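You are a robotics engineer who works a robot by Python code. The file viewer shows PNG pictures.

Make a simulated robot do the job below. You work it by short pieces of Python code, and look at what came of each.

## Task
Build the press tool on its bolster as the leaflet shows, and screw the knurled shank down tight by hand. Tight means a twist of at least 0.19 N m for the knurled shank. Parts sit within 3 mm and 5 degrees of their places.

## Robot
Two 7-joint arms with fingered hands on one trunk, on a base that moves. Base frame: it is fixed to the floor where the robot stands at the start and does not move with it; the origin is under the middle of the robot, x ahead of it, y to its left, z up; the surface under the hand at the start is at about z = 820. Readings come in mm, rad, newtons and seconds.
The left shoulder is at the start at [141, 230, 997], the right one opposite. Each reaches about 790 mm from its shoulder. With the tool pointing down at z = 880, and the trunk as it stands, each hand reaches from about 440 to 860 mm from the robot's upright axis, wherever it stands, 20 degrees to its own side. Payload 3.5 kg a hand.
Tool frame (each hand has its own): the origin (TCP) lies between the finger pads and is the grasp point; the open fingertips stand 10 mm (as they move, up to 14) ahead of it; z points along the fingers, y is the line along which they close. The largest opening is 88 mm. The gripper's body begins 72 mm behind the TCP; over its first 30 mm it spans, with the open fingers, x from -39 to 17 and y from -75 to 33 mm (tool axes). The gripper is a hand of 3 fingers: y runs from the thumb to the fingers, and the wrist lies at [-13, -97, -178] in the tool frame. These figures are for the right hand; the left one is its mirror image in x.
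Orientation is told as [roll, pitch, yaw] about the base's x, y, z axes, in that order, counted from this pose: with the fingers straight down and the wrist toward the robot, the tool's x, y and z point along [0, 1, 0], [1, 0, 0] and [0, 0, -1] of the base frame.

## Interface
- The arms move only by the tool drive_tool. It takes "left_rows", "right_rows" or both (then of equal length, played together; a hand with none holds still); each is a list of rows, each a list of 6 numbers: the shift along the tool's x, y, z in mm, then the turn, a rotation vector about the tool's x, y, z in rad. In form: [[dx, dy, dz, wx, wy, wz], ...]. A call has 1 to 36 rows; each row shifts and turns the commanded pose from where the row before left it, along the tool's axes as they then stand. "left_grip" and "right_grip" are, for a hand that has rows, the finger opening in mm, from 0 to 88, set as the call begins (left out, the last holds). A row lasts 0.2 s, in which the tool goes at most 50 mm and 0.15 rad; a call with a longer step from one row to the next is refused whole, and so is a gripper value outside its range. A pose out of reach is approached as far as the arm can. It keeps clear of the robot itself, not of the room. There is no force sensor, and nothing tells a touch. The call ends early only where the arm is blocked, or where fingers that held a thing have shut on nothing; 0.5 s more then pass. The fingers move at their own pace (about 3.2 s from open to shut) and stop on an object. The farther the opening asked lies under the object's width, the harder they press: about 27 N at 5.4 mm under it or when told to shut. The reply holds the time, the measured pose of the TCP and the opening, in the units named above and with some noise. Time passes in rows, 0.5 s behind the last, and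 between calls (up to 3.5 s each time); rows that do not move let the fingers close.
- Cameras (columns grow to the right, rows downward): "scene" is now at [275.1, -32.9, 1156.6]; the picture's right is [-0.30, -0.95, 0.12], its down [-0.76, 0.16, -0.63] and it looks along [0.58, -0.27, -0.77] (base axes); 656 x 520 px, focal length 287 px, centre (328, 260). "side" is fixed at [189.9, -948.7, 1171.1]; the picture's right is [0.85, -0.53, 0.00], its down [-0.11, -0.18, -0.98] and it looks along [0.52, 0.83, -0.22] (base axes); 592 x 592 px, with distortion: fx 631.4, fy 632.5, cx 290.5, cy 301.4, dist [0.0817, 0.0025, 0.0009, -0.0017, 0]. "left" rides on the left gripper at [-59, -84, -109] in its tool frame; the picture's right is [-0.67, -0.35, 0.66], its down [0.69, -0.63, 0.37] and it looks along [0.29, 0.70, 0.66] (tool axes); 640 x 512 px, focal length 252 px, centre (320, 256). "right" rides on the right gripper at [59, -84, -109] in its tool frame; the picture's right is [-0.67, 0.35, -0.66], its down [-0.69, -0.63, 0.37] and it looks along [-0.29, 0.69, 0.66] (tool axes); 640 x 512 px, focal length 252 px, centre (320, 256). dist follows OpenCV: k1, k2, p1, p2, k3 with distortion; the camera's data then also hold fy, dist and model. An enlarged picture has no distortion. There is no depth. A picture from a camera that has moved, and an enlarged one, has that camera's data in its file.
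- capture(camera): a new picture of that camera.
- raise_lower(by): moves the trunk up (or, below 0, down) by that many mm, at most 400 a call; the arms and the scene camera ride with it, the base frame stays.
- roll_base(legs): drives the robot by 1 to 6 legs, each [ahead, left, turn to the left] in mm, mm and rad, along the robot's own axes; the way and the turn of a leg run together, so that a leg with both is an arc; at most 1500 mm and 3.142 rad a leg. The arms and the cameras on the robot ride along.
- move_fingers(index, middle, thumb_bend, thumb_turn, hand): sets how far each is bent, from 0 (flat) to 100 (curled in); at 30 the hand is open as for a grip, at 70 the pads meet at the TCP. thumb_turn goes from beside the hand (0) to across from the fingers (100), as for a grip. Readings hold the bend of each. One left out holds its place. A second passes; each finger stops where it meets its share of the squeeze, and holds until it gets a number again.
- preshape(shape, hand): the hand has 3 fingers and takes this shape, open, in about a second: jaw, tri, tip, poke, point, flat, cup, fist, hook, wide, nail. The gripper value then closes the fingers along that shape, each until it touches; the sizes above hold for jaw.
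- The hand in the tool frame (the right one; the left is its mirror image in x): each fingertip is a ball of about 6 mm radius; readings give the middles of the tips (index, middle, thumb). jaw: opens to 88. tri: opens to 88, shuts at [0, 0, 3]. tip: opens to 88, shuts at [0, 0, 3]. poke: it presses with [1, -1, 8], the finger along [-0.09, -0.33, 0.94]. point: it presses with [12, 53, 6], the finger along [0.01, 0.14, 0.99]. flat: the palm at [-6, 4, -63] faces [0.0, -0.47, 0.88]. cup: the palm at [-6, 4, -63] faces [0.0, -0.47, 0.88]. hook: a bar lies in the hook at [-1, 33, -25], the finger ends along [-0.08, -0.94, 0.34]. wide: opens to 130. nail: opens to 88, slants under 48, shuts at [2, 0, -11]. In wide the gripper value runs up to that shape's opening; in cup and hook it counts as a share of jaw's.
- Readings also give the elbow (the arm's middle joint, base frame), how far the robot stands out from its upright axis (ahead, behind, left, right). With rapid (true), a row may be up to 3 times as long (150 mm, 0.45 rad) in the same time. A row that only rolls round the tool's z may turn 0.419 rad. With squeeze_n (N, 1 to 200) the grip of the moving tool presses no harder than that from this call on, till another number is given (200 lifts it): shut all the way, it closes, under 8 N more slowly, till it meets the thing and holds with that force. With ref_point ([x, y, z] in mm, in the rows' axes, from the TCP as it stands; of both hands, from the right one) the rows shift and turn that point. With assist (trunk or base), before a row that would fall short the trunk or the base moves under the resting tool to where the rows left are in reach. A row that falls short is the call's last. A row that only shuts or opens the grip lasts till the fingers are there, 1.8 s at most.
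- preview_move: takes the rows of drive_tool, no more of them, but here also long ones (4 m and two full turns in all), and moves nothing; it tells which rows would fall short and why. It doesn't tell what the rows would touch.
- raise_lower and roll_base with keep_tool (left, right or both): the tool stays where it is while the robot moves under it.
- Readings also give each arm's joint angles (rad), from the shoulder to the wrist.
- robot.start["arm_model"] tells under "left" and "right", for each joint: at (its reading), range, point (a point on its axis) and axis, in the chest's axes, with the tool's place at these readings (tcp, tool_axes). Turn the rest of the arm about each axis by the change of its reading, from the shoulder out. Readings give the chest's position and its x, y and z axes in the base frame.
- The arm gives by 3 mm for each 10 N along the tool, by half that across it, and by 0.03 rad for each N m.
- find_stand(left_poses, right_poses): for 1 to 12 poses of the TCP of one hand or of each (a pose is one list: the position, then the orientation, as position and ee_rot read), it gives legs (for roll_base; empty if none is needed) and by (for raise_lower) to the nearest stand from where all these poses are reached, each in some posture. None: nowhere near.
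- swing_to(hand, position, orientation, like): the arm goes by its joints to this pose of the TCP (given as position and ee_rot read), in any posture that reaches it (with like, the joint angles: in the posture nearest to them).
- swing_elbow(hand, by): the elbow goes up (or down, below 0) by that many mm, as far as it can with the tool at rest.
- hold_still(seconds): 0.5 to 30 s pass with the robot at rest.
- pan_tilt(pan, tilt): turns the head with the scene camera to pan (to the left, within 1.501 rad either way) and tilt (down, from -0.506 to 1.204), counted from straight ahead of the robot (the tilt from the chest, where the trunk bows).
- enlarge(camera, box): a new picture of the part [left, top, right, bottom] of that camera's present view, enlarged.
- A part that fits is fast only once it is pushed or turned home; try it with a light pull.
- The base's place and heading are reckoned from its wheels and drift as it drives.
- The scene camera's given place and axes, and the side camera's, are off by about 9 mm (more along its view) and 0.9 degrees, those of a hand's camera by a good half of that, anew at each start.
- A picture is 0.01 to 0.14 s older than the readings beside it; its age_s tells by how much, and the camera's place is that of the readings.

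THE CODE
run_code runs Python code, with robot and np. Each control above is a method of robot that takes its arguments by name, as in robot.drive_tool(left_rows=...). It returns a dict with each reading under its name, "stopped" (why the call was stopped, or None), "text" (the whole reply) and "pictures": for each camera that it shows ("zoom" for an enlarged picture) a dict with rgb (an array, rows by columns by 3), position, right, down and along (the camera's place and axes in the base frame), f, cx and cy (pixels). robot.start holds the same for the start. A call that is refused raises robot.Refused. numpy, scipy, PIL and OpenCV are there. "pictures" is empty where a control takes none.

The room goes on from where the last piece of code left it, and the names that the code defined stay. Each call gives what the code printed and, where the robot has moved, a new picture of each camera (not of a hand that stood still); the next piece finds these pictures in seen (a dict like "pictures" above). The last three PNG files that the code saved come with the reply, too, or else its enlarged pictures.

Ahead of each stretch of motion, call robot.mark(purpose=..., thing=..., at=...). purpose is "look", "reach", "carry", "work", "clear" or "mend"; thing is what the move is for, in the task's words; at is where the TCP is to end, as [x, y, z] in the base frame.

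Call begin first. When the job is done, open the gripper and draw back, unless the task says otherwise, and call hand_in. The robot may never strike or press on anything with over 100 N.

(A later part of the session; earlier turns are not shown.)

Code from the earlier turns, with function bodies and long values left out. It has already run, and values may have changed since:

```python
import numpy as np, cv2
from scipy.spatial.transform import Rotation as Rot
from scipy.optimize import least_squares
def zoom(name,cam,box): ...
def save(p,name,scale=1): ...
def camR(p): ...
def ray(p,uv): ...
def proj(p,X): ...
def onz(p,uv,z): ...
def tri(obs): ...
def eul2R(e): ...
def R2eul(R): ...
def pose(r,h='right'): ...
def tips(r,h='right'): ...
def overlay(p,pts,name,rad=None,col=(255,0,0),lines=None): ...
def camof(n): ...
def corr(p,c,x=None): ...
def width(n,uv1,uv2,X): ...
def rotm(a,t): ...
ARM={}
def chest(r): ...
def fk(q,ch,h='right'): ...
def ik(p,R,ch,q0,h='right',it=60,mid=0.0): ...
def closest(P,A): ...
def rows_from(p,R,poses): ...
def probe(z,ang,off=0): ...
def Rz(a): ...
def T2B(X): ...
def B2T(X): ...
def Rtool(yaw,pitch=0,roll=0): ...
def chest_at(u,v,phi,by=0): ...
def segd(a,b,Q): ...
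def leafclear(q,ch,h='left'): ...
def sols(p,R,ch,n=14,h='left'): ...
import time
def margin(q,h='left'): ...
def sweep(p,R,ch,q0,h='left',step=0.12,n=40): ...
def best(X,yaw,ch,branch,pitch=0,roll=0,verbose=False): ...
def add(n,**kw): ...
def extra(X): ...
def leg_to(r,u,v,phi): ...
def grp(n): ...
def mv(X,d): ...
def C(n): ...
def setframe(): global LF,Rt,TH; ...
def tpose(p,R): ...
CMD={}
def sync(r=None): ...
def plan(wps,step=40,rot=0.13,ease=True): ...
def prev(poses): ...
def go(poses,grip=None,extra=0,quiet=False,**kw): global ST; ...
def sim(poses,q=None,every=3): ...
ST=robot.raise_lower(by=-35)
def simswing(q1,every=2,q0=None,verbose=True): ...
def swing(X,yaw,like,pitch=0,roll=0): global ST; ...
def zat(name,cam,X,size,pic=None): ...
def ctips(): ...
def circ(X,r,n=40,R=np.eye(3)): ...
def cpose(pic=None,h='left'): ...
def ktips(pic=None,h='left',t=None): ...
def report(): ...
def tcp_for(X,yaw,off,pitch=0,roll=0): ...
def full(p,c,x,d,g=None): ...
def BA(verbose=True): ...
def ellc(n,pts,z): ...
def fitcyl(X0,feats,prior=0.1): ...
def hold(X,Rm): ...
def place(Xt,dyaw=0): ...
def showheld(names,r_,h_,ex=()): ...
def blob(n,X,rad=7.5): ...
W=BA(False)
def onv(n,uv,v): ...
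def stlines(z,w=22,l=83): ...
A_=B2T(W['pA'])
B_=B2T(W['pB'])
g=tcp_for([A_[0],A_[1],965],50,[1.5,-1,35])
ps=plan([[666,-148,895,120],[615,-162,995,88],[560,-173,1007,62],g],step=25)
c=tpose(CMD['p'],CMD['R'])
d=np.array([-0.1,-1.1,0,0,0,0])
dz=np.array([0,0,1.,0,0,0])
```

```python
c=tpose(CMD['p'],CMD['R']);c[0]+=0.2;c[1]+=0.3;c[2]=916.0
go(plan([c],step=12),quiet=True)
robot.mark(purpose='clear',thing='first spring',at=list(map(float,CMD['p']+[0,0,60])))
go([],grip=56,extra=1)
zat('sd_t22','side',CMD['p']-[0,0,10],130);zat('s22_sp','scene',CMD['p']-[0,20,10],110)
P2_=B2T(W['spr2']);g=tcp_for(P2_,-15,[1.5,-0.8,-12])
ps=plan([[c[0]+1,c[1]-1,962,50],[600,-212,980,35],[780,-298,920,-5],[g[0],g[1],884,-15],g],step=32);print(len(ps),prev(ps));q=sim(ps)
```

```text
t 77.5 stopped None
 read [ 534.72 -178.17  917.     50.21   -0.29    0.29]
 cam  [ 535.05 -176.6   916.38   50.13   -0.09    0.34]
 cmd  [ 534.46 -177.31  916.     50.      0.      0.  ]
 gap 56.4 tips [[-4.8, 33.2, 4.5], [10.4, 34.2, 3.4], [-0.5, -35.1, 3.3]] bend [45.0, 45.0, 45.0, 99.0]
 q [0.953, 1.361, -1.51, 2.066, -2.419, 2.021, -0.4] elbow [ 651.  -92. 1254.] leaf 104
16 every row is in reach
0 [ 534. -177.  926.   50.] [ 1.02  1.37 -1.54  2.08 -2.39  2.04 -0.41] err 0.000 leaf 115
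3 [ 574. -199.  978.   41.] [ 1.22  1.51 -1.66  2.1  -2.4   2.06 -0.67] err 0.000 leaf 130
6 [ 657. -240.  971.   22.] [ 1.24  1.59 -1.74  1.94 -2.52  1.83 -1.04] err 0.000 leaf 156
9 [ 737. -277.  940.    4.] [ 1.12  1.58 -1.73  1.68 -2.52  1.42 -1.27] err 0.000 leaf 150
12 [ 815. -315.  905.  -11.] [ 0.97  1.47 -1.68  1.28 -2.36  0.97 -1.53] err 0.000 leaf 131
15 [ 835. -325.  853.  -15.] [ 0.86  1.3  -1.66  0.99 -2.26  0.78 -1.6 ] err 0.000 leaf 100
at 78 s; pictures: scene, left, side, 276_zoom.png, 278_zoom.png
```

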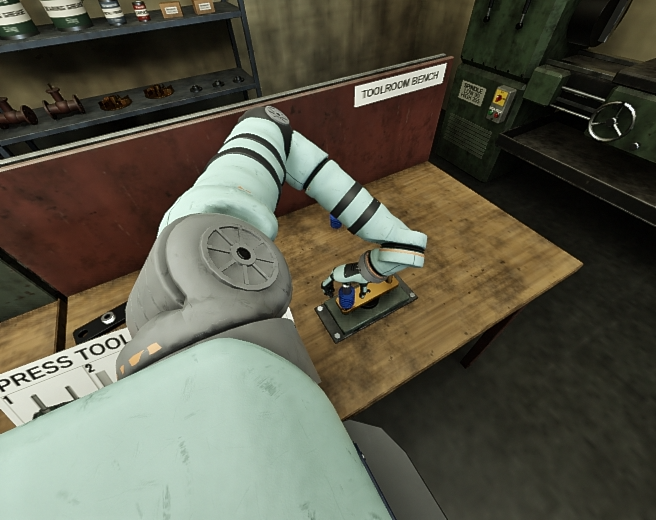

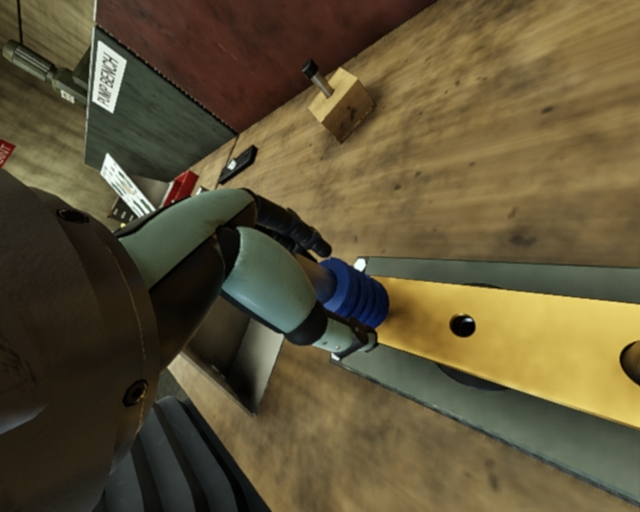

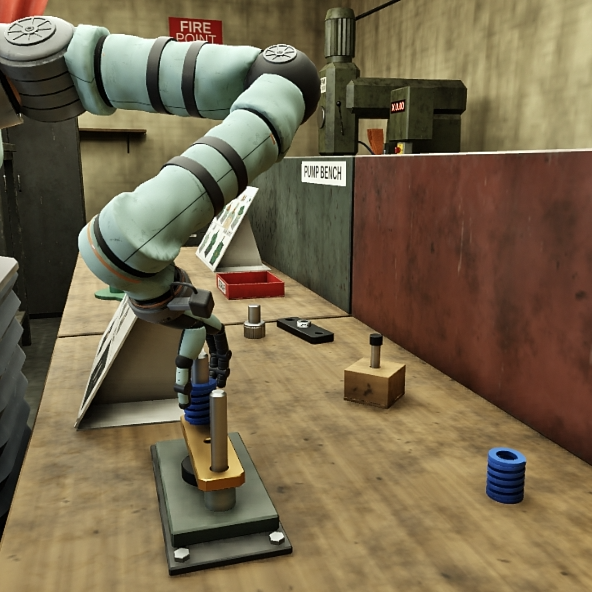

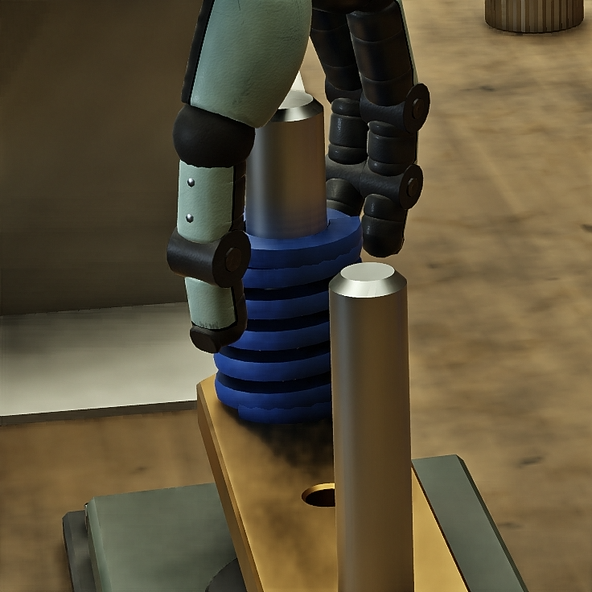

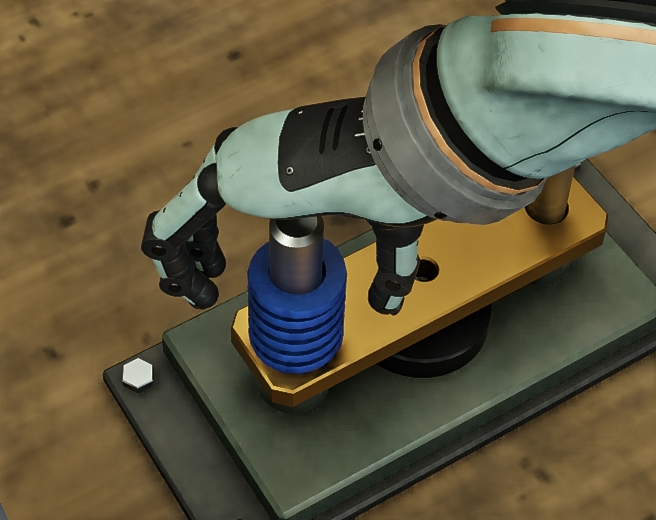

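```python
robot.mark(purpose='reach',thing='second spring',at=list(map(float,T2B(g[:3]))))
ps=plan([[c[0]+1,c[1]-1,962,50],[600,-212,982,35],[780,-298,932,-5],[g[0],g[1],892,-15],g],step=28)
go(ps,quiet=True)
if not ST['stopped']:
    go([],grip=0,extra=3,squeeze_n=12)
zat('sd_t23','side',CMD['p']-[0,0,5],110);zat('l23_sp','left',CMD['p']-[0,0,5],170)
g=tcp_for([B_[0],B_[1],965],25,[2,-0.5,34.5])
ps=plan([[828,-324,890,-13],[690,-312,990,8],[580,-303,1007,22],g],step=32);print(len(ps),prev(ps+[(ps[-1][0]-[0,0,85],ps[-1][1])]))
```

```text
t 83.5 stopped None
 read [ 836.66 -327.62  854.    -15.1     0.17    0.29]
 cam  [ 836.44 -325.36  854.47  -15.18    0.22    0.48]
 cmd  [ 834.91 -325.2   853.29  -15.      0.      0.  ]
 gap 28.3 tips [[-4.5, 16.6, 3.2], [9.0, 18.4, 3.3], [-0.1, -25.9, 2.9]] bend [60.0, 59.0, 55.0, 100.0]
 q [0.801, 1.29, -1.546, 0.953, -2.271, 0.789, -1.672] elbow [ 651.  -89. 1215.] leaf 93
14 every row is in reach
at 84 s; pictures: scene, left, side, 285_zoom.png, 287_zoom.png
```

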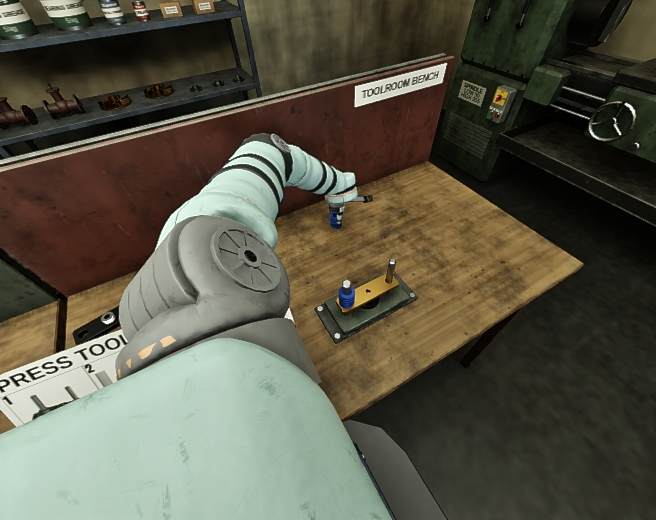

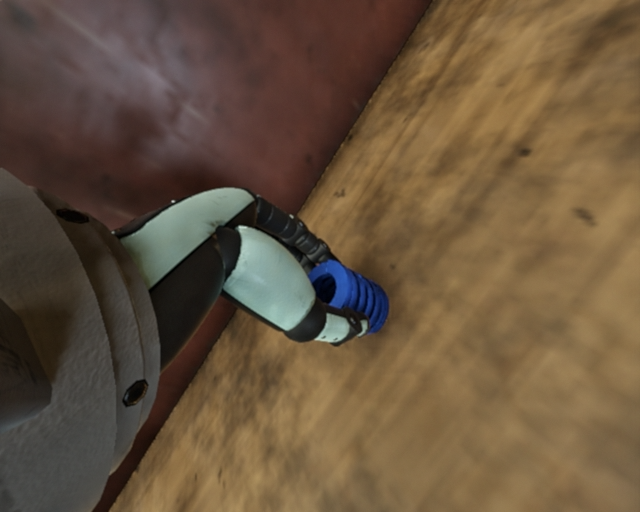

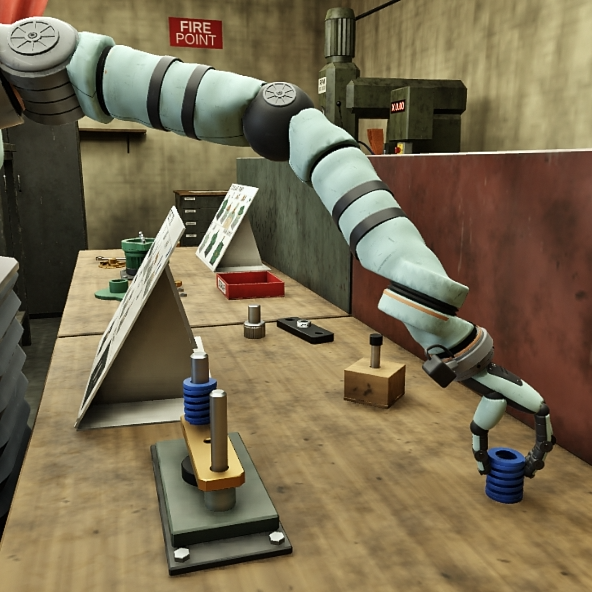

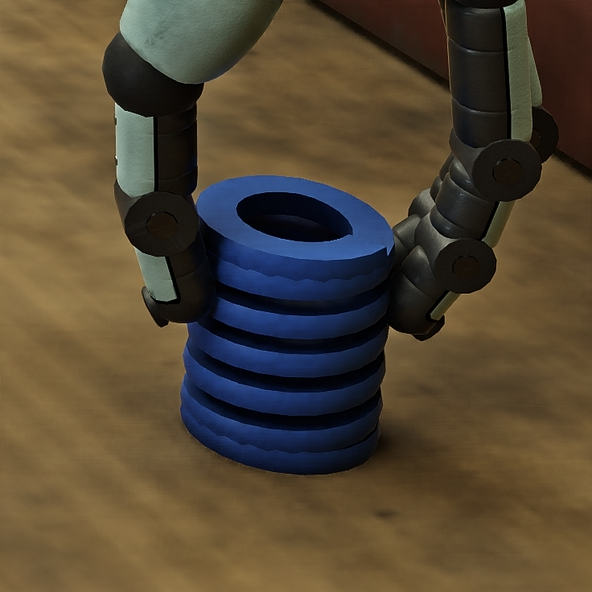

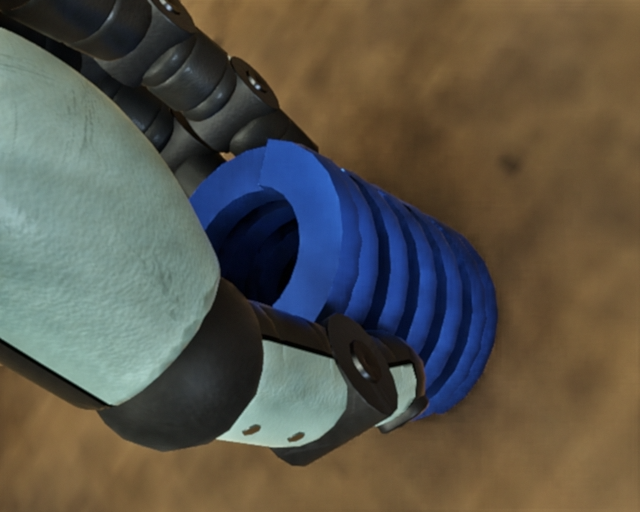

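```python
robot.mark(purpose='carry',thing='second spring',at=list(map(float,T2B([B_[0],B_[1],916]))))
g=tcp_for([B_[0],B_[1],965],25,[2,-2.8,34.5])
ps=plan([[828,-324,890,-13],[690,-312,990,8],[580,-303,1007,22],g],step=32)
go(ps)
zat('sd_t24','side',CMD['p']-[0,0,25],110);zat('l24_sp','left',CMD['p']-[0,0,20],170);zat('s24_sp','scene',CMD['p']-[0,0,50],110)
```

```text
t 86.8 stopped None
 read [ 536.16 -300.84 1001.9    24.77   -0.17    0.29]
 cam  [ 538.25 -300.9  1002.08   24.72   -0.03    0.33]
 cmd  [ 536.14 -301.16  999.5    25.      0.      0.  ]
 gap 28.3 tips [[-5.8, 17.4, 4.1], [9.0, 18.4, 3.3], [-0.8, -25.8, 2.5]] bend [60.0, 59.0, 55.0, 100.0]
 q [1.314, 1.293, -1.587, 1.894, -2.553, 2.211, -1.028] elbow [ 623. -138. 1301.] leaf 151
at 87 s; pictures: scene, left, side, 293_zoom.png, 295_zoom.png, 297_zoom.png
```

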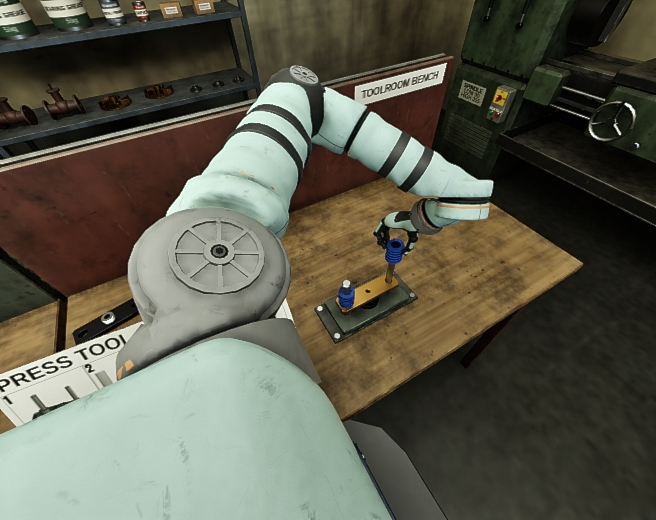

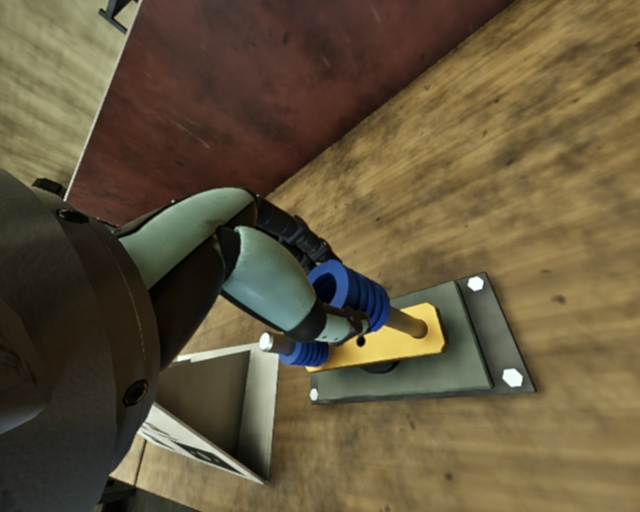

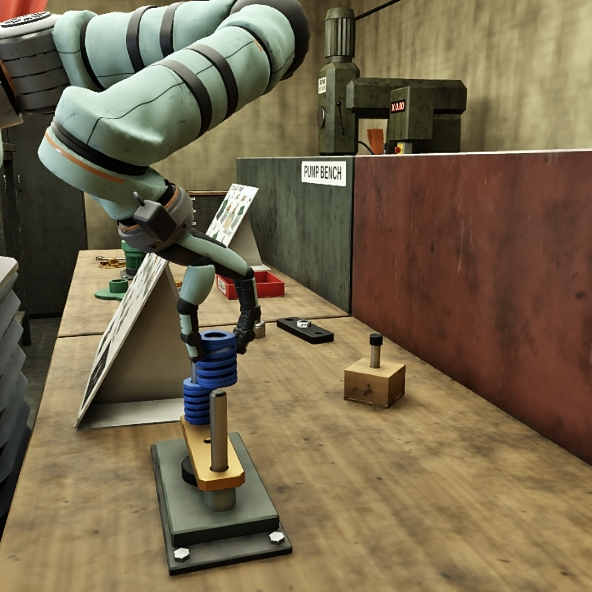

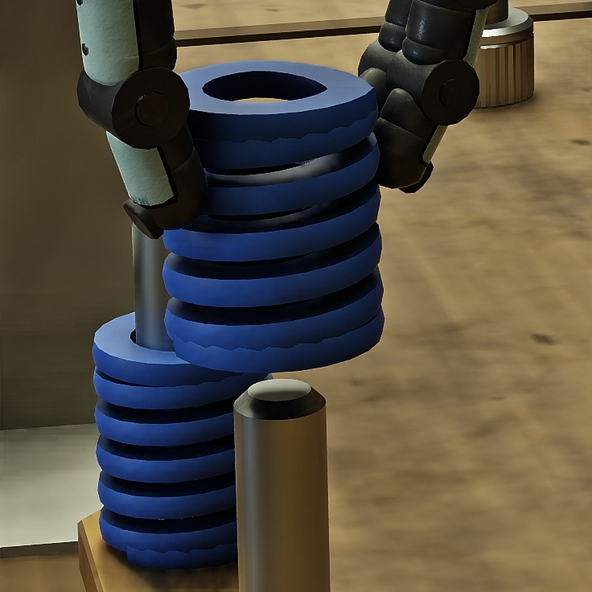

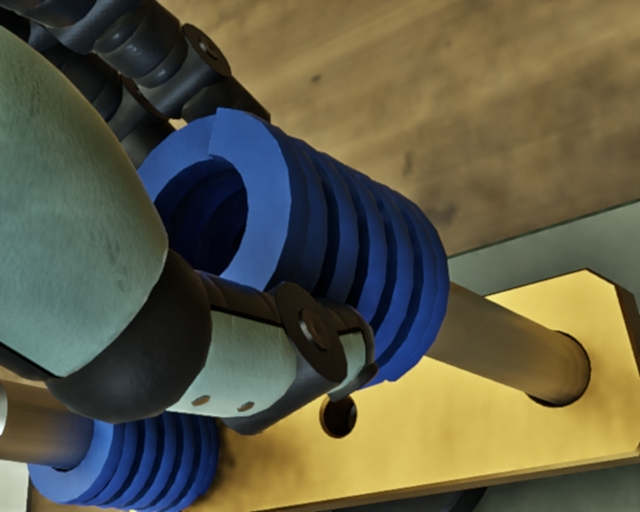

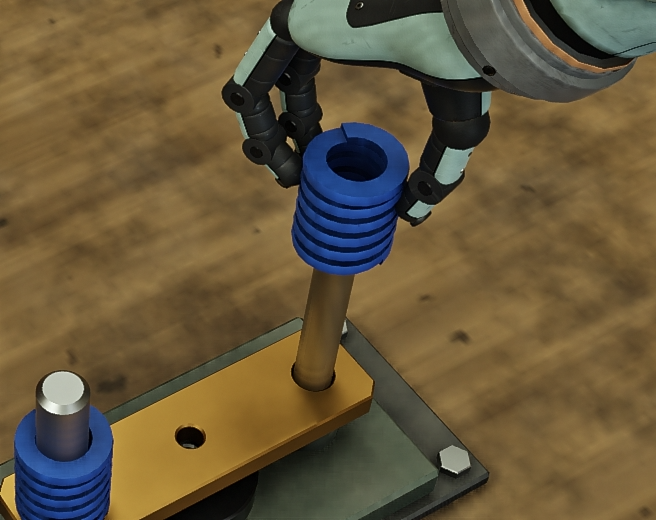

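```python
c=tpose(CMD['p'],CMD['R']);d=np.array([1.0,0,0,0,0,0])
go(plan([c+d-8*dz,c+d-86*dz],step=11),quiet=True)
zat('sd_t25','side',CMD['p']-[0,0,10],130)
report()
M=B2T((W['tpS']+W['tpL'])/2);d=B2T(W['tpL']-W['tpS']);yt=np.degrees(np.arctan2(d[1],d[0]))-90;print(M,yt)
```

```text
t 89.1 stopped None
 read [ 538.14 -300.12  915.8    24.66   -0.06    0.29]
 cam  [ 536.79 -300.6   914.8    24.77    0.05    0.45]
 cmd  [ 537.14 -301.16  913.5    25.      0.      0.  ]
 gap 28.0 tips [[-5.8, 17.4, 4.1], [9.0, 18.4, 3.3], [-2.3, -25.8, 2.9]] bend [60.0, 59.0, 55.0, 99.0]
 q [1.131, 1.159, -1.585, 1.747, -2.588, 2.035, -0.909] elbow [ 613. -151. 1247.] leaf 120
[819.374 350.201 837.443] 11.767876108331109
at 89 s; pictures: scene, left, side, 301_zoom.png
```

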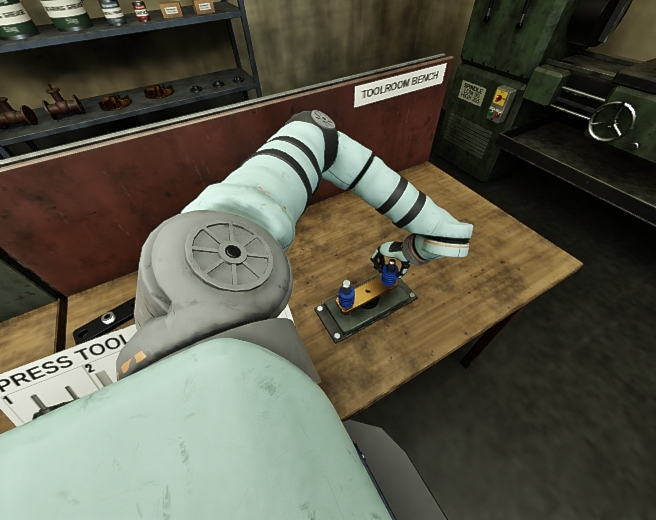

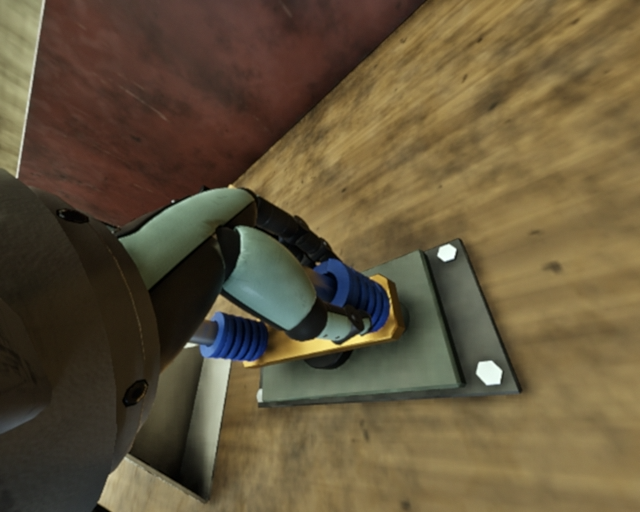

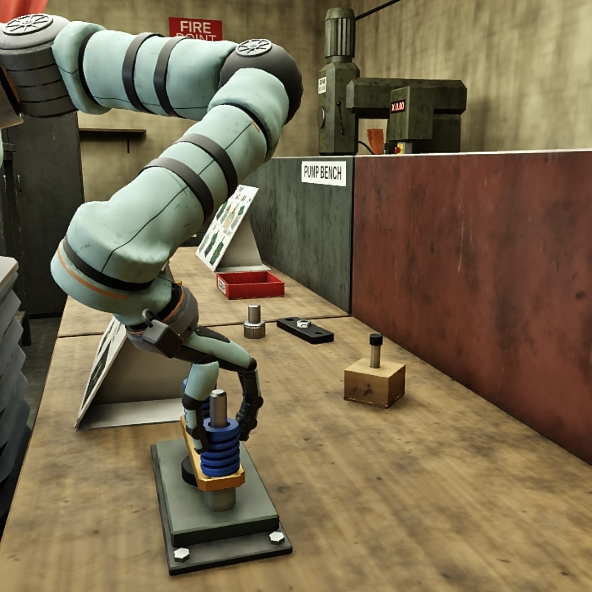

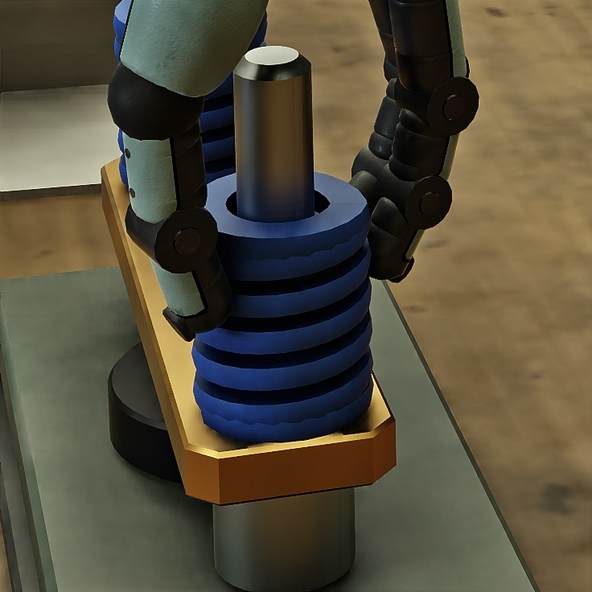

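```python
robot.mark(purpose='clear',thing='second spring',at=list(map(float,CMD['p']+[0,0,60])))
go([],grip=54,extra=1,quiet=True)
c=tpose(CMD['p'],CMD['R'])
g=tcp_for([M[0]-0.7,M[1],837.5],yt,[1.7,-1.0,-3.5])
ps=plan([[c[0],c[1],962,25],[600,-265,985,22],[760,-110,985,14],[822,130,950,yt],[g[0],g[1]-25,885,yt],[g[0],g[1],862,yt]],step=42);print(len(ps),prev(ps+[(T2B(g[:3]),Rtool(yt))]));q=sim(ps)
zat('sd_t26','side',CMD['p']-[0,0,10],130);zat('s26_sp','scene',W['seat']+[0,0,60],110)
```

```text
23 left hand would fall short: row 17, 18, 19, 20, 21, 22, 23, 24 (row 17: joint 3, 5 at its end (1 is at the shoulder); short by 42.0 mm and 0.0 rad; another posture of the arm reaches the last pose; with assist the robot looks for a place from which the rows are in reach)
0 [ 537. -301.  927.   25.] [ 1.2   1.16 -1.63  1.76 -2.54  2.04 -0.9 ] err 0.000 leaf 130
3 [ 594. -269.  985.   22.] [ 1.36  1.44 -1.76  1.95 -2.49  1.98 -0.99] err 0.000 leaf 160
6 [ 690. -196.  985.   17.] [ 1.23  1.78 -1.79  2.07 -2.56  1.71 -1.09] err 0.000 leaf 139
9 [ 764. -102.  985.   14.] [ 0.98  2.08 -1.77  2.12 -2.57  1.32 -1.1 ] err 0.000 leaf 114
12 [804.  11. 973.  12.] [ 0.74  2.25 -1.91  2.11 -2.68  0.87 -0.86] err 0.000 leaf 123
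15 [822. 128. 950.  12.] [ 1.28  2.52 -2.55  1.96 -2.85  0.69 -1.01] err 0.038 leaf 122
18 [821. 245. 920.  12.] [ 1.44  2.56 -2.56  1.84 -2.85  0.49 -1.11] err 0.633 leaf 142
21 [820. 340. 872.  12.] [ 1.58  2.56 -2.56  1.84 -2.85  0.41 -1.33] err 1.249 leaf 142
22 [820. 349. 862.  12.] [ 1.6   2.56 -2.56  1.85 -2.85  0.41 -1.36] err 1.328 leaf 141
at 90 s; pictures: scene, left, side, 307_zoom.png, 309_zoom.png
```

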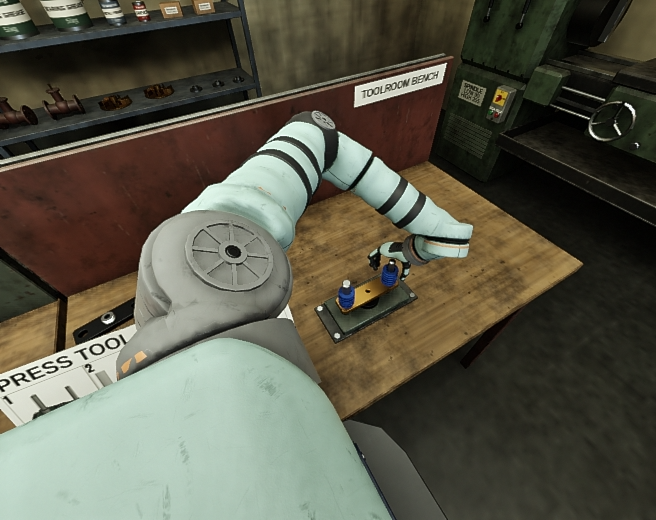

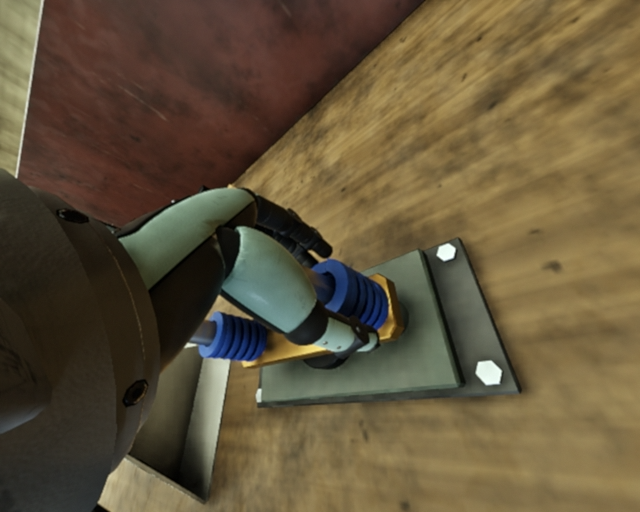

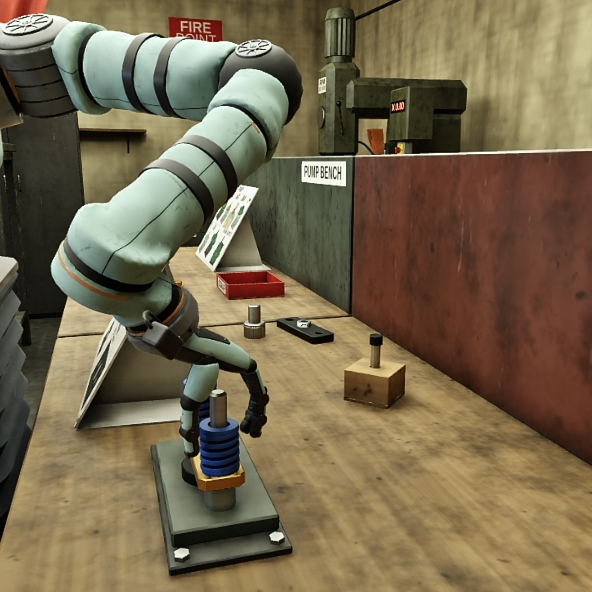

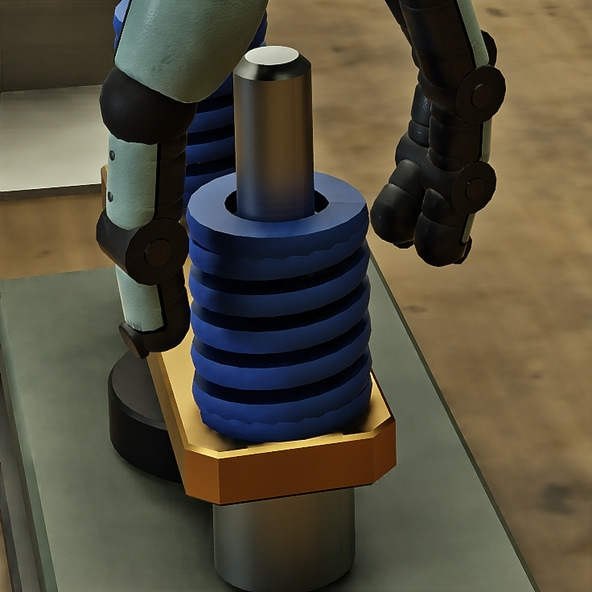

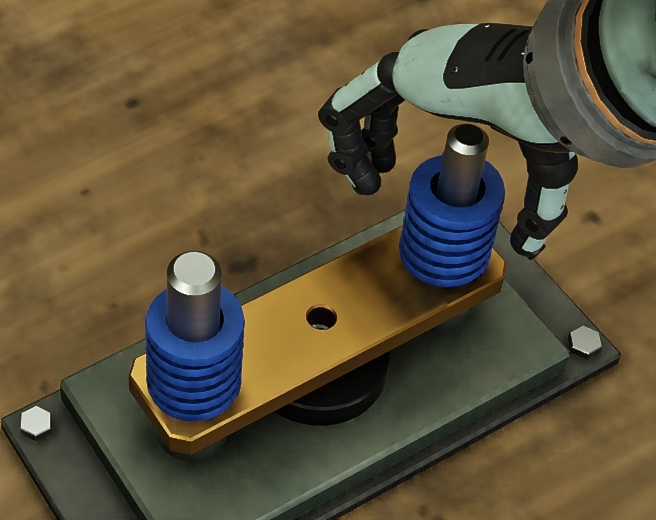

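```python
ch=chest(ST)
def bridge(qa,qb,N=14,zmin=None,wt=12):
    """joint path from qa to qb (end poses kept, elbow free at the end) with the tool kept level"""
    lo,hi=ARM['left']['rng'].T;xb,Rb=fk(qb,ch,'left')[:2];xa,Ra=fk(qa,ch,'left')[:2]
    Q0=np.linspace(qa,qb,N+1)[1:]
    def res(v):
        Q=np.vstack([qa,v.reshape(N,7)]);F=[fk(q,ch,'left') for q in Q];X=np.array([f[0] for f in F])
        out=[np.diff(Q,axis=0).ravel()*1.0,np.diff(Q,2,axis=0).ravel()*2,np.diff(X,axis=0).ravel()/45,np.diff(X,2,axis=0).ravel()/25,np.diff([f[1][:,1] for f in F],axis=0).ravel()*3]
        out+=[np.array([f[1][:2,2] for f in F]).ravel()*wt,(X[-1]-xb)/2,Rot.from_matrix(F[-1][1]@Rb.T).as_rotvec()*100]
        if zmin: out.append(np.array([max(0,zmin(B2T(x))-x[2]) for x in X])/5)
        return np.concatenate(out)
    s=least_squares(res,np.clip(Q0,lo+.16,hi-.16).ravel(),bounds=(np.tile(lo+.15,N),np.tile(hi-.15,N)),max_nfev=25)
    return s.x.reshape(N,7)
ps0=plan([[c[0],c[1],962,25],[600,-265,985,25],[680,-195,988,25]],step=42)
qa=sim(ps0,every=50)
qb,e=ik(T2B([g[0],g[1]-12,880]),Rtool(yt),ch,[-0.4,1.6,-1.8,1.5,-0.47,-0.9,-1.76],'left');print(qb,e)
t0=time.time();Q=bridge(qa,qb,16,zmin=lambda x:965 if x[1]<70 else 880);print(time.time()-t0)
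PB=[tpose(*fk(q,ch,'left')[:2]) for q in Q]
for q,w in zip(Q,PB): print(q.round(2),w.round(),round(leafclear(q,ch)))
```

```text
0 [ 537. -301.  926.   25.] [ 1.2   1.16 -1.63  1.76 -2.54  2.04 -0.9 ] err 0.000 leaf 130
7 [ 680. -195.  988.   25.] [ 1.24  1.75 -1.77  2.05 -2.51  1.8  -1.04] err 0.000 leaf 146
[-0.469  1.598 -1.84   1.517 -0.539 -0.97  -1.755] 5.0579924219400526e-05
4.507460594177246
[ 1.16  1.85 -1.77  2.06 -2.48  1.73 -1.  ] [ 706. -157.  984.   30.    0.    0.] 135
[ 1.08  1.93 -1.77  2.05 -2.44  1.63 -0.96] [ 732. -120.  979.   34.    0.    0.] 128
[ 1.    2.01 -1.77  2.03 -2.38  1.52 -0.93] [757. -81. 976.  39.   0.   0.] 127
[ 0.91  2.07 -1.79  1.99 -2.32  1.39 -0.9 ] [781. -43. 972.  43.   0.   0.] 133
[ 0.82  2.11 -1.81  1.94 -2.24  1.25 -0.88] [804.  -4. 968.  46.   0.   0.] 148
[ 0.72  2.13 -1.84  1.88 -2.15  1.1  -0.87] [826.  35. 965.  49.   0.   0.] 166
[ 0.62  2.13 -1.87  1.8  -2.04  0.94 -0.86] [846.  74. 961.  51.   0.   0.] 176
[ 0.52  2.11 -1.9   1.72 -1.92  0.77 -0.88] [865. 112. 957.  53.   0.   0.] 175
[ 0.41  2.07 -1.94  1.63 -1.76  0.61 -0.91] [880. 151. 952.  55.   0.   0.] 172
[ 0.29  2.01 -1.97  1.54 -1.57  0.44 -0.99] [892. 187. 947.  55.   0.   0.] 168
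[ 0.18  1.95 -2.    1.48 -1.34  0.25 -1.11] [898. 222. 940.  53.   1.   0.] 163
[ 0.06  1.89 -2.03  1.45 -1.09  0.03 -1.28] [896. 254. 931.  48.   2.   0.] 157
[-0.05  1.83 -2.04  1.47 -0.85 -0.22 -1.46] [886. 280. 921.  40.   1.   0.] 151
[-0.17  1.76 -2.02  1.5  -0.68 -0.49 -1.59] [869. 302. 908.  31.   1.  -0.] 143
[-0.28  1.68 -1.99  1.52 -0.58 -0.75 -1.66] [846. 320. 894.  22.   0.   0.] 126
[-0.39  1.59 -1.95  1.52 -0.52 -1.   -1.72] [820. 337. 880.  12.   0.   0.] 98
at 90 s; pictures: none, as the robot has not moved
```

```python
def tp_path(um,ym,zm=930):
    return plan([[c[0],c[1],962,25],[600,-265,985,25],[740,-110,982,36],[um-35,90,958,ym+2],[um,235,zm,ym],[(um+g[0])/2+4,312,902,(ym+yt)/2-4],[g[0],g[1],868,yt]],step=42)
for um,ym,zm in [(880,48,930),(880,55,930),(885,55,915),(870,55,915),(870,45,915),(860,50,915)]:
    ps=tp_path(um,ym,zm);print(um,ym,zm,len(ps),prev(ps+[(T2B(g[:3]),Rtool(yt))]))
```

```text
880 48 930 25 left hand would fall short: row 20, 21, 22, 23, 24, 25 (row 20: joint 5 at its end (1 is at the shoulder); short by 26.0 mm and 0.105 rad; another posture of the arm reaches the last pose; with assist the robot looks for a place from which the rows are in reach)
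880 55 930 26 left hand would fall short: row 20, 21, 22, 23, 24, 25, 26 (row 20: the arm can't take that pose from this posture; short by 16.0 mm and 0.07 rad; another posture of the arm reaches the last pose; with assist the robot looks for a place from which the rows are in reach)
885 55 915 26 left hand would fall short: row 21, 22, 23, 24, 25, 26 (row 21: joint 5 at its end (1 is at the shoulder); short by 15.0 mm and 0.105 rad; another posture of the arm reaches the last pose; with assist the robot looks for a place from which the rows are in reach)
870 55 915 26 left hand would fall short: row 21, 22, 23, 24, 25, 26 (row 21: joint 1, 5 at its end (1 is at the shoulder); short by 9.0 mm and 0.07 rad; another posture of the arm reaches the last pose; with assist the robot looks for a place from which the rows are in reach)
870 45 915 24 left hand would fall short: row 19, 20, 21, 22, 23, 24 (row 19: joint 5 at its end (1 is at the shoulder); short by 28.0 mm and 0.052 rad; another posture of the arm reaches the last pose; with assist the robot looks for a place from which the rows are in reach)
860 50 915 25 left hand would fall short: row 20, 21, 22, 23, 24, 25 (row 20: joint 5 at its end (1 is at the shoulder); short by 22.0 mm and 0.122 rad; another posture of the arm reaches the last pose; with assist the robot looks for a place from which the rows are in reach)
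at 90 s; pictures: scene, side
```

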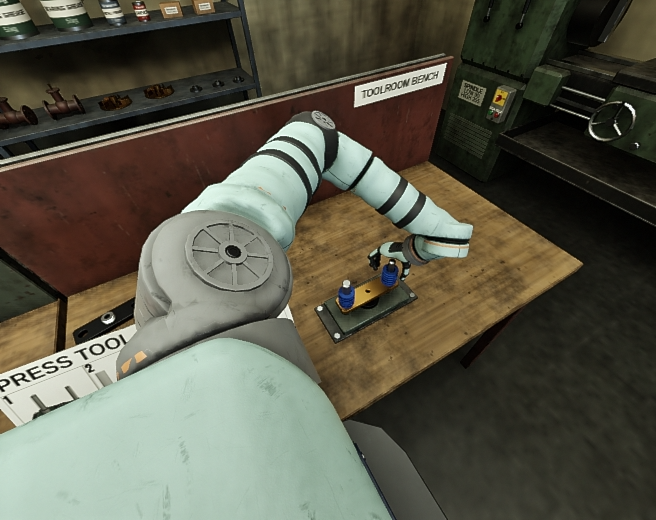

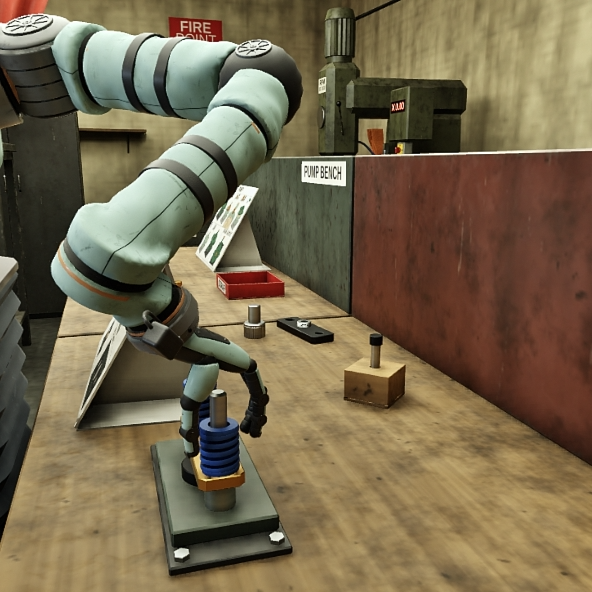

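```python
def tp_path(um,ym,zm,pt):
    return plan([[c[0],c[1],962,25],[600,-265,985,25],[740,-110,982,36,pt/3],[um-35,90,958,ym+2,pt*.8],[um,235,zm,ym,pt],[(um+g[0])/2+4,312,902,(ym+yt)/2-4,pt*.6],[g[0],g[1],868,yt]],step=42)
for um,ym,zm in [(870,45,925)]:
  for pt in (-2,-4,-5,-6,-7,-8,-10,-12):
    ps=tp_path(um,ym,zm,pt);print(um,ym,zm,pt,len(ps),prev(ps+[(T2B(g[:3]),Rtool(yt))])[:170])
```

```text
870 45 925 -2 24 left hand would fall short: row 19, 20, 21, 22, 23, 24 (row 19: joint 5 at its end (1 is at the shoulder); short by 25.0 mm and 0.052 rad; another posture of the arm reac
870 45 925 -4 24 left hand would fall short: row 19, 20, 21, 22, 23, 24 (row 19: joint 5 at its end (1 is at the shoulder); short by 19.0 mm and 0.035 rad; another posture of the arm reac
870 45 925 -5 24 left hand would fall short: row 19, 20, 21, 22, 23, 24 (row 19: joint 5 at its end (1 is at the shoulder); short by 19.0 mm and 0.035 rad; another posture of the arm reac
870 45 925 -6 24 left hand would fall short: row 19, 20, 21, 22, 23, 24 (row 19: joint 5 at its end (1 is at the shoulder); short by 18.0 mm and 0.035 rad; another posture of the arm reac
870 45 925 -7 24 left hand would fall short: row 19, 20, 21, 22, 23, 24 (row 19: joint 5 at its end (1 is at the shoulder); short by 17.0 mm and 0.035 rad; another posture of the arm reac
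870 45 925 -8 24 left hand would fall short: row 19, 20, 21, 22, 23, 24 (row 19: joint 5 at its end (1 is at the shoulder); short by 17.0 mm and 0.035 rad; another posture of the arm reac
870 45 925 -10 24 left hand would fall short: row 19, 20, 21, 22, 23, 24 (row 19: joint 5 at its end (1 is at the shoulder); short by 17.0 mm and 0.052 rad; another posture of the arm reac
870 45 925 -12 24 left hand would fall short: row 19, 20, 21, 22, 23 (row 19: joint 5 at its end (1 is at the shoulder); short by 20.0 mm and 0.052 rad; another posture of the arm reaches
at 90 s; pictures: scene, side
```

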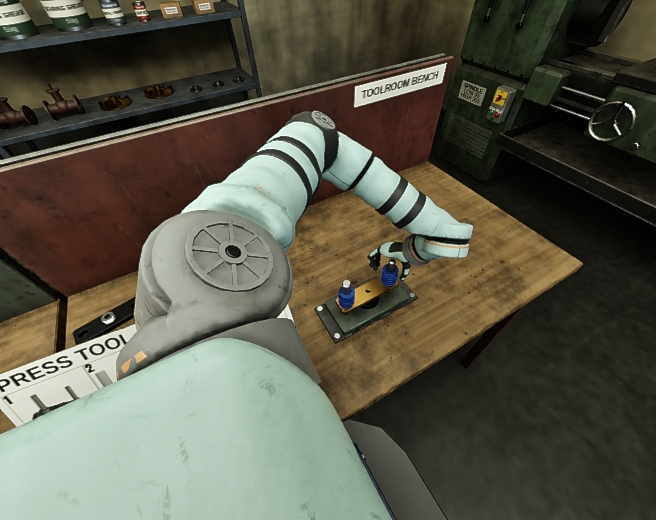

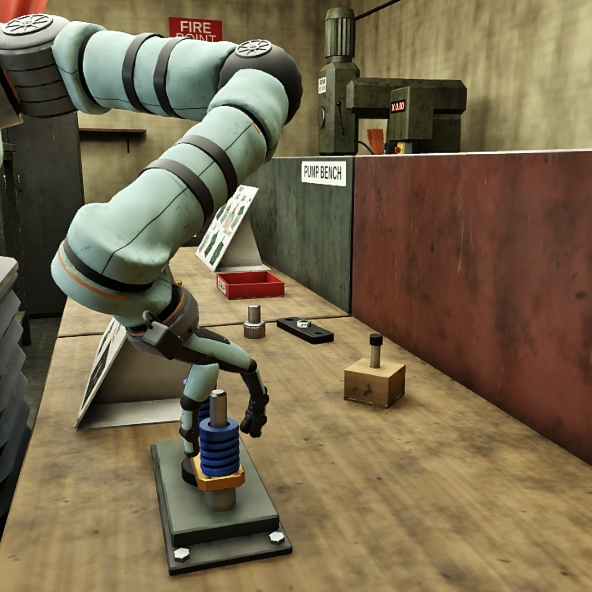

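```python
qb,e=ik(T2B([g[0],g[1]-8,895]),Rtool(yt),ch,[-0.4,1.6,-1.8,1.5,-0.47,-0.9,-1.76],'left')
for X,yaw in [([680,-195,988],25),([790,0,975],25),([810,100,965],30),([800,100,965],15),([820,200,945],35)]:
    ps=plan([[c[0],c[1],962,25],[600,-265,985,25]]+([[740,-110,985,25]] if X[1]>-100 else [])+[X+[yaw]],step=42)
    print(X,yaw,prev(ps));qa=sim(ps,every=100);simswing(qb,3,qa)
```

```text
[680, -195, 988] 25 every row is in reach
0 [ 537. -301.  926.   25.] [ 1.2   1.16 -1.63  1.76 -2.54  2.04 -0.9 ] err 0.000 leaf 130
7 [ 680. -195.  988.   25.] [ 1.24  1.75 -1.77  2.05 -2.51  1.8  -1.04] err 0.000 leaf 146
[ 680. -195.  988.   25.    0.    0.] wrist [ 583. -227. 1171.] dev 0 leaf 146
[ 661. -125.  901.   22.   13.   15.] wrist [ 620. -180. 1099.] dev 84 leaf 102
[640. -51. 840.  25.  26.  23.] wrist [ 653. -111. 1040.] dev 145 leaf 79
[637.  18. 802.  30.  35.  23.] wrist [ 681.  -25. 1002.] dev 179 leaf 90
[662.  90. 782.  31.  37.  15.] wrist [702.  73. 987.] dev 182 leaf 99
[714. 177. 789.  26.  29.   4.] wrist [714. 175. 999.] dev 148 leaf 102
[779. 276. 837.  19.  13.  -2.] wrist [ 719.  273. 1038.] dev 73 leaf 101
[790, 0, 975] 25 every row is in reach
0 [ 537. -301.  927.   25.] [ 1.2   1.16 -1.63  1.76 -2.54  2.04 -0.9 ] err 0.000 leaf 130
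12 [790.   0. 975.  25.] [ 0.73  2.21 -1.81  2.12 -2.51  1.07 -0.87] err 0.000 leaf 117
[790.  -0. 975.  25.   0.   0.] wrist [ 693.  -32. 1158.] dev 0 leaf 117
[758.  42. 925.  25.  12.   9.] wrist [ 709.    0. 1124.] dev 54 leaf 120
[734.  80. 889.  26.  22.  13.] wrist [ 722.   42. 1094.] dev 92 leaf 124
[726. 118. 864.  27.  28.  11.] wrist [ 732.   94. 1071.] dev 111 leaf 125
[737. 161. 848.  25.  28.   6.] wrist [ 736.  153. 1057.] dev 110 leaf 124
[764. 218. 847.  22.  21.   0.] wrist [ 734.  218. 1054.] dev 88 leaf 118
[798. 288. 867.  16.  10.  -2.] wrist [ 726.  286. 1064.] dev 43 leaf 109
[810, 100, 965] 30 every row is in reach
0 [ 537. -301.  927.   25.] [ 1.2   1.16 -1.63  1.76 -2.54  2.04 -0.9 ] err 0.000 leaf 130
15 [810. 100. 965.  30.] [ 0.57  2.25 -1.98  2.06 -2.6   0.74 -0.57] err 0.000 leaf 128
[810. 100. 965.  30.   0.   0.] wrist [ 716.   60. 1148.] dev 0 leaf 128
[778. 132. 930.  30.  10.   9.] wrist [ 727.   84. 1127.] dev 41 leaf 132
[755. 157. 904.  31.  19.  12.] wrist [ 736.  114. 1108.] dev 72 leaf 134
[746. 179. 884.  30.  24.  11.] wrist [ 741.  151. 1092.] dev 88 leaf 133
[753. 206. 870.  27.  25.   6.] wrist [ 741.  194. 1079.] dev 87 leaf 129
[774. 244. 866.  22.  20.   0.] wrist [ 737.  242. 1072.] dev 70 leaf 121
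[802. 298. 877.  16.   9.  -2.] wrist [ 727.  295. 1072.] dev 34 leaf 110
[800, 100, 965] 15 every row is in reach
0 [ 537. -301.  927.   25.] [ 1.2   1.16 -1.63  1.76 -2.54  2.04 -0.9 ] err 0.000 leaf 130
15 [800. 100. 965.  15.] [ 0.94  2.37 -2.3   2.11 -2.85  0.75 -0.73] err 0.059 leaf 111
[796. 104. 963.  18.   1.  -0.] wrist [ 698.   85. 1148.] dev 0 leaf 111
[774. 136. 941.  18.  11.   9.] wrist [ 718.  101. 1139.] dev 28 leaf 125
[756. 158. 921.  20.  20.  12.] wrist [ 732.  121. 1126.] dev 52 leaf 134
[749. 175. 902.  20.  25.  11.] wrist [ 742.  149. 1110.] dev 67 leaf 138
[756. 198. 884.  19.  25.   6.] wrist [ 746.  186. 1093.] dev 71 leaf 135
[775. 234. 873.  17.  20.   1.] wrist [ 742.  234. 1080.] dev 61 leaf 127
[802. 291. 878.  14.  10.  -1.] wrist [ 730.  290. 1075.] dev 33 leaf 113
[820, 200, 945] 35 every row is in reach
0 [ 537. -301.  927.   25.] [ 1.2   1.16 -1.63  1.76 -2.54  2.04 -0.9 ] err 0.000 leaf 130
17 [820. 200. 945.  35.] [ 0.79  2.21 -2.47  1.91 -2.85  0.53 -0.22] err 0.014 leaf 130
[820. 201. 945.  36.   0.  -0.] wrist [ 730.  152. 1128.] dev 0 leaf 130
[795. 220. 931.  36.   7.   9.] wrist [ 742.  161. 1125.] dev 26 leaf 140
[775. 228. 916.  35.  15.  13.] wrist [ 750.  175. 1117.] dev 49 leaf 145
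[764. 233. 900.  33.  21.  12.] wrist [ 753.  195. 1105.] dev 64 leaf 144
[766. 241. 885.  28.  23.   7.] wrist [ 751.  223. 1093.] dev 69 leaf 138
[781. 263. 876.  21.  19.   1.] wrist [ 744.  258. 1082.] dev 59 leaf 127
[804. 303. 881.  15.   9.  -2.] wrist [ 730.  301. 1077.] dev 31 leaf 112
at 90 s; pictures: scene, side
```

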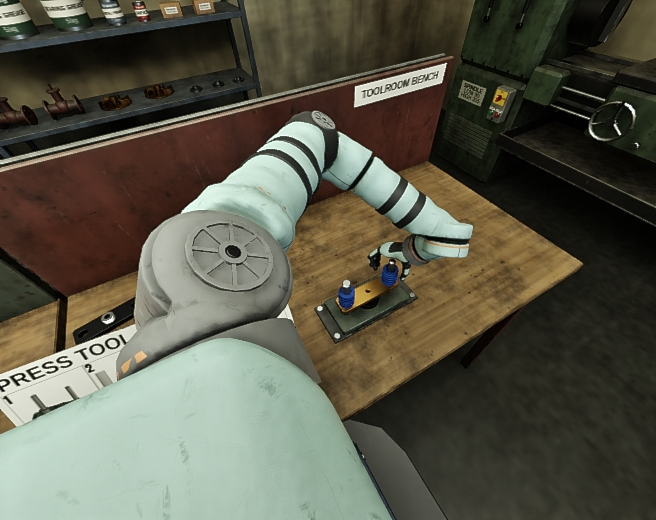

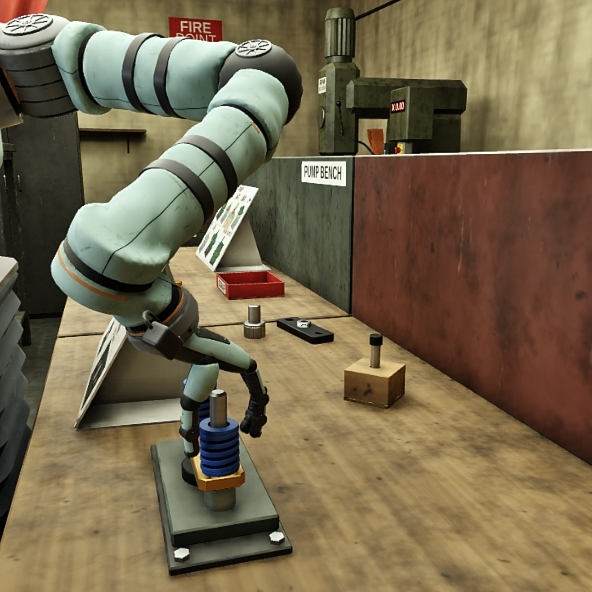

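```python
print('first swing dev',simswing(np.array([1.665,1.845,-1.738,1.861,-2.44,1.578,-2.04]),q0=np.array([2.019,0.855,-1.243,1.302,2.087,-1.876,1.494]),verbose=False))
def tp_path(um,vm,ym,zm):
    return plan([[c[0],c[1],962,25],[600,-265,985,28],[740,-110,985,45],[um-15,100,975,ym],[um,vm,zm,ym],[g[0],g[1],875,yt]],step=42)
for a in [(870,280,55,940),(860,300,60,940),(850,320,65,940),(840,340,70,930),(860,330,60,930),(870,310,55,930),(870,340,60,920),(830,360,75,920)]:
    ps=tp_path(*a);print(a,len(ps),prev(ps+[(T2B(g[:3]),Rtool(yt))])[:150])
sim(tp_path(860,300,60,940),every=2)
```

```text
first swing dev 233.98399411635728
(870, 280, 55, 940) 27 left hand would fall short: row 21, 22, 23, 24, 25, 26 (row 21: joint 1, 5 at its end (1 is at the shoulder); short by 8.0 mm and 0.035 rad; another p
(860, 300, 60, 940) 28 every row is in reach
(850, 320, 65, 940) 29 every row is in reach
(840, 340, 70, 930) 30 every row is in reach
(860, 330, 60, 930) 28 every row is in reach
(870, 310, 55, 930) 27 left hand would fall short: row 22, 23, 24, 25, 26 (row 22: joint 1, 5 at its end (1 is at the shoulder); short by 16.0 mm and 0.14 rad; another postu
(870, 340, 60, 920) 29 every row is in reach
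(830, 360, 75, 920) 31 every row is in reach
0 [ 537. -301.  927.   25.] [ 1.2   1.16 -1.63  1.76 -2.54  2.04 -0.9 ] err 0.000 leaf 130
2 [ 561. -289.  978.   26.] [ 1.35  1.31 -1.71  1.87 -2.47  2.05 -0.94] err 0.000 leaf 154
4 [ 627. -243.  985.   30.] [ 1.32  1.53 -1.76  1.94 -2.45  1.95 -0.95] err 0.000 leaf 161
6 [ 684. -184.  985.   37.] [ 1.23  1.73 -1.76  1.98 -2.42  1.85 -0.94] err 0.000 leaf 152
8 [ 733. -120.  985.   44.] [ 1.09  1.91 -1.74  1.99 -2.35  1.71 -0.92] err 0.000 leaf 144
10 [778. -52. 984.  51.] [ 0.93  2.05 -1.74  1.95 -2.24  1.51 -0.91] err 0.000 leaf 150
12 [819.  18. 981.  57.] [ 0.78  2.13 -1.79  1.86 -2.08  1.27 -0.91] err 0.000 leaf 176
14 [844.  95. 975.  60.] [ 0.64  2.17 -1.89  1.78 -1.93  0.98 -0.9 ] err 0.000 leaf 179
16 [853. 175. 967.  60.] [ 0.48  2.15 -2.03  1.74 -1.81  0.64 -0.83] err 0.000 leaf 177
18 [858. 255. 953.  60.] [ 0.31  2.03 -2.18  1.63 -1.63  0.25 -0.76] err 0.000 leaf 169
20 [857. 322. 924.  55.] [ 0.13  1.8  -2.32  1.5  -0.95 -0.17 -1.14] err 0.000 leaf 147
22 [846. 339. 905.  41.] [ 0.    1.69 -2.32  1.51 -0.66 -0.52 -1.37] err 0.000 leaf 133
24 [833. 346. 889.  26.] [-0.17  1.61 -2.2   1.5  -0.54 -0.81 -1.52] err 0.000 leaf 116
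26 [822. 349. 877.  14.] [-0.3   1.54 -2.1   1.47 -0.51 -1.01 -1.62] err 0.000 leaf 99
27 [820. 349. 875.  12.] [-0.34  1.53 -2.06  1.46 -0.51 -1.04 -1.65] err 0.000 leaf 97
at 90 s; pictures: scene, side
```

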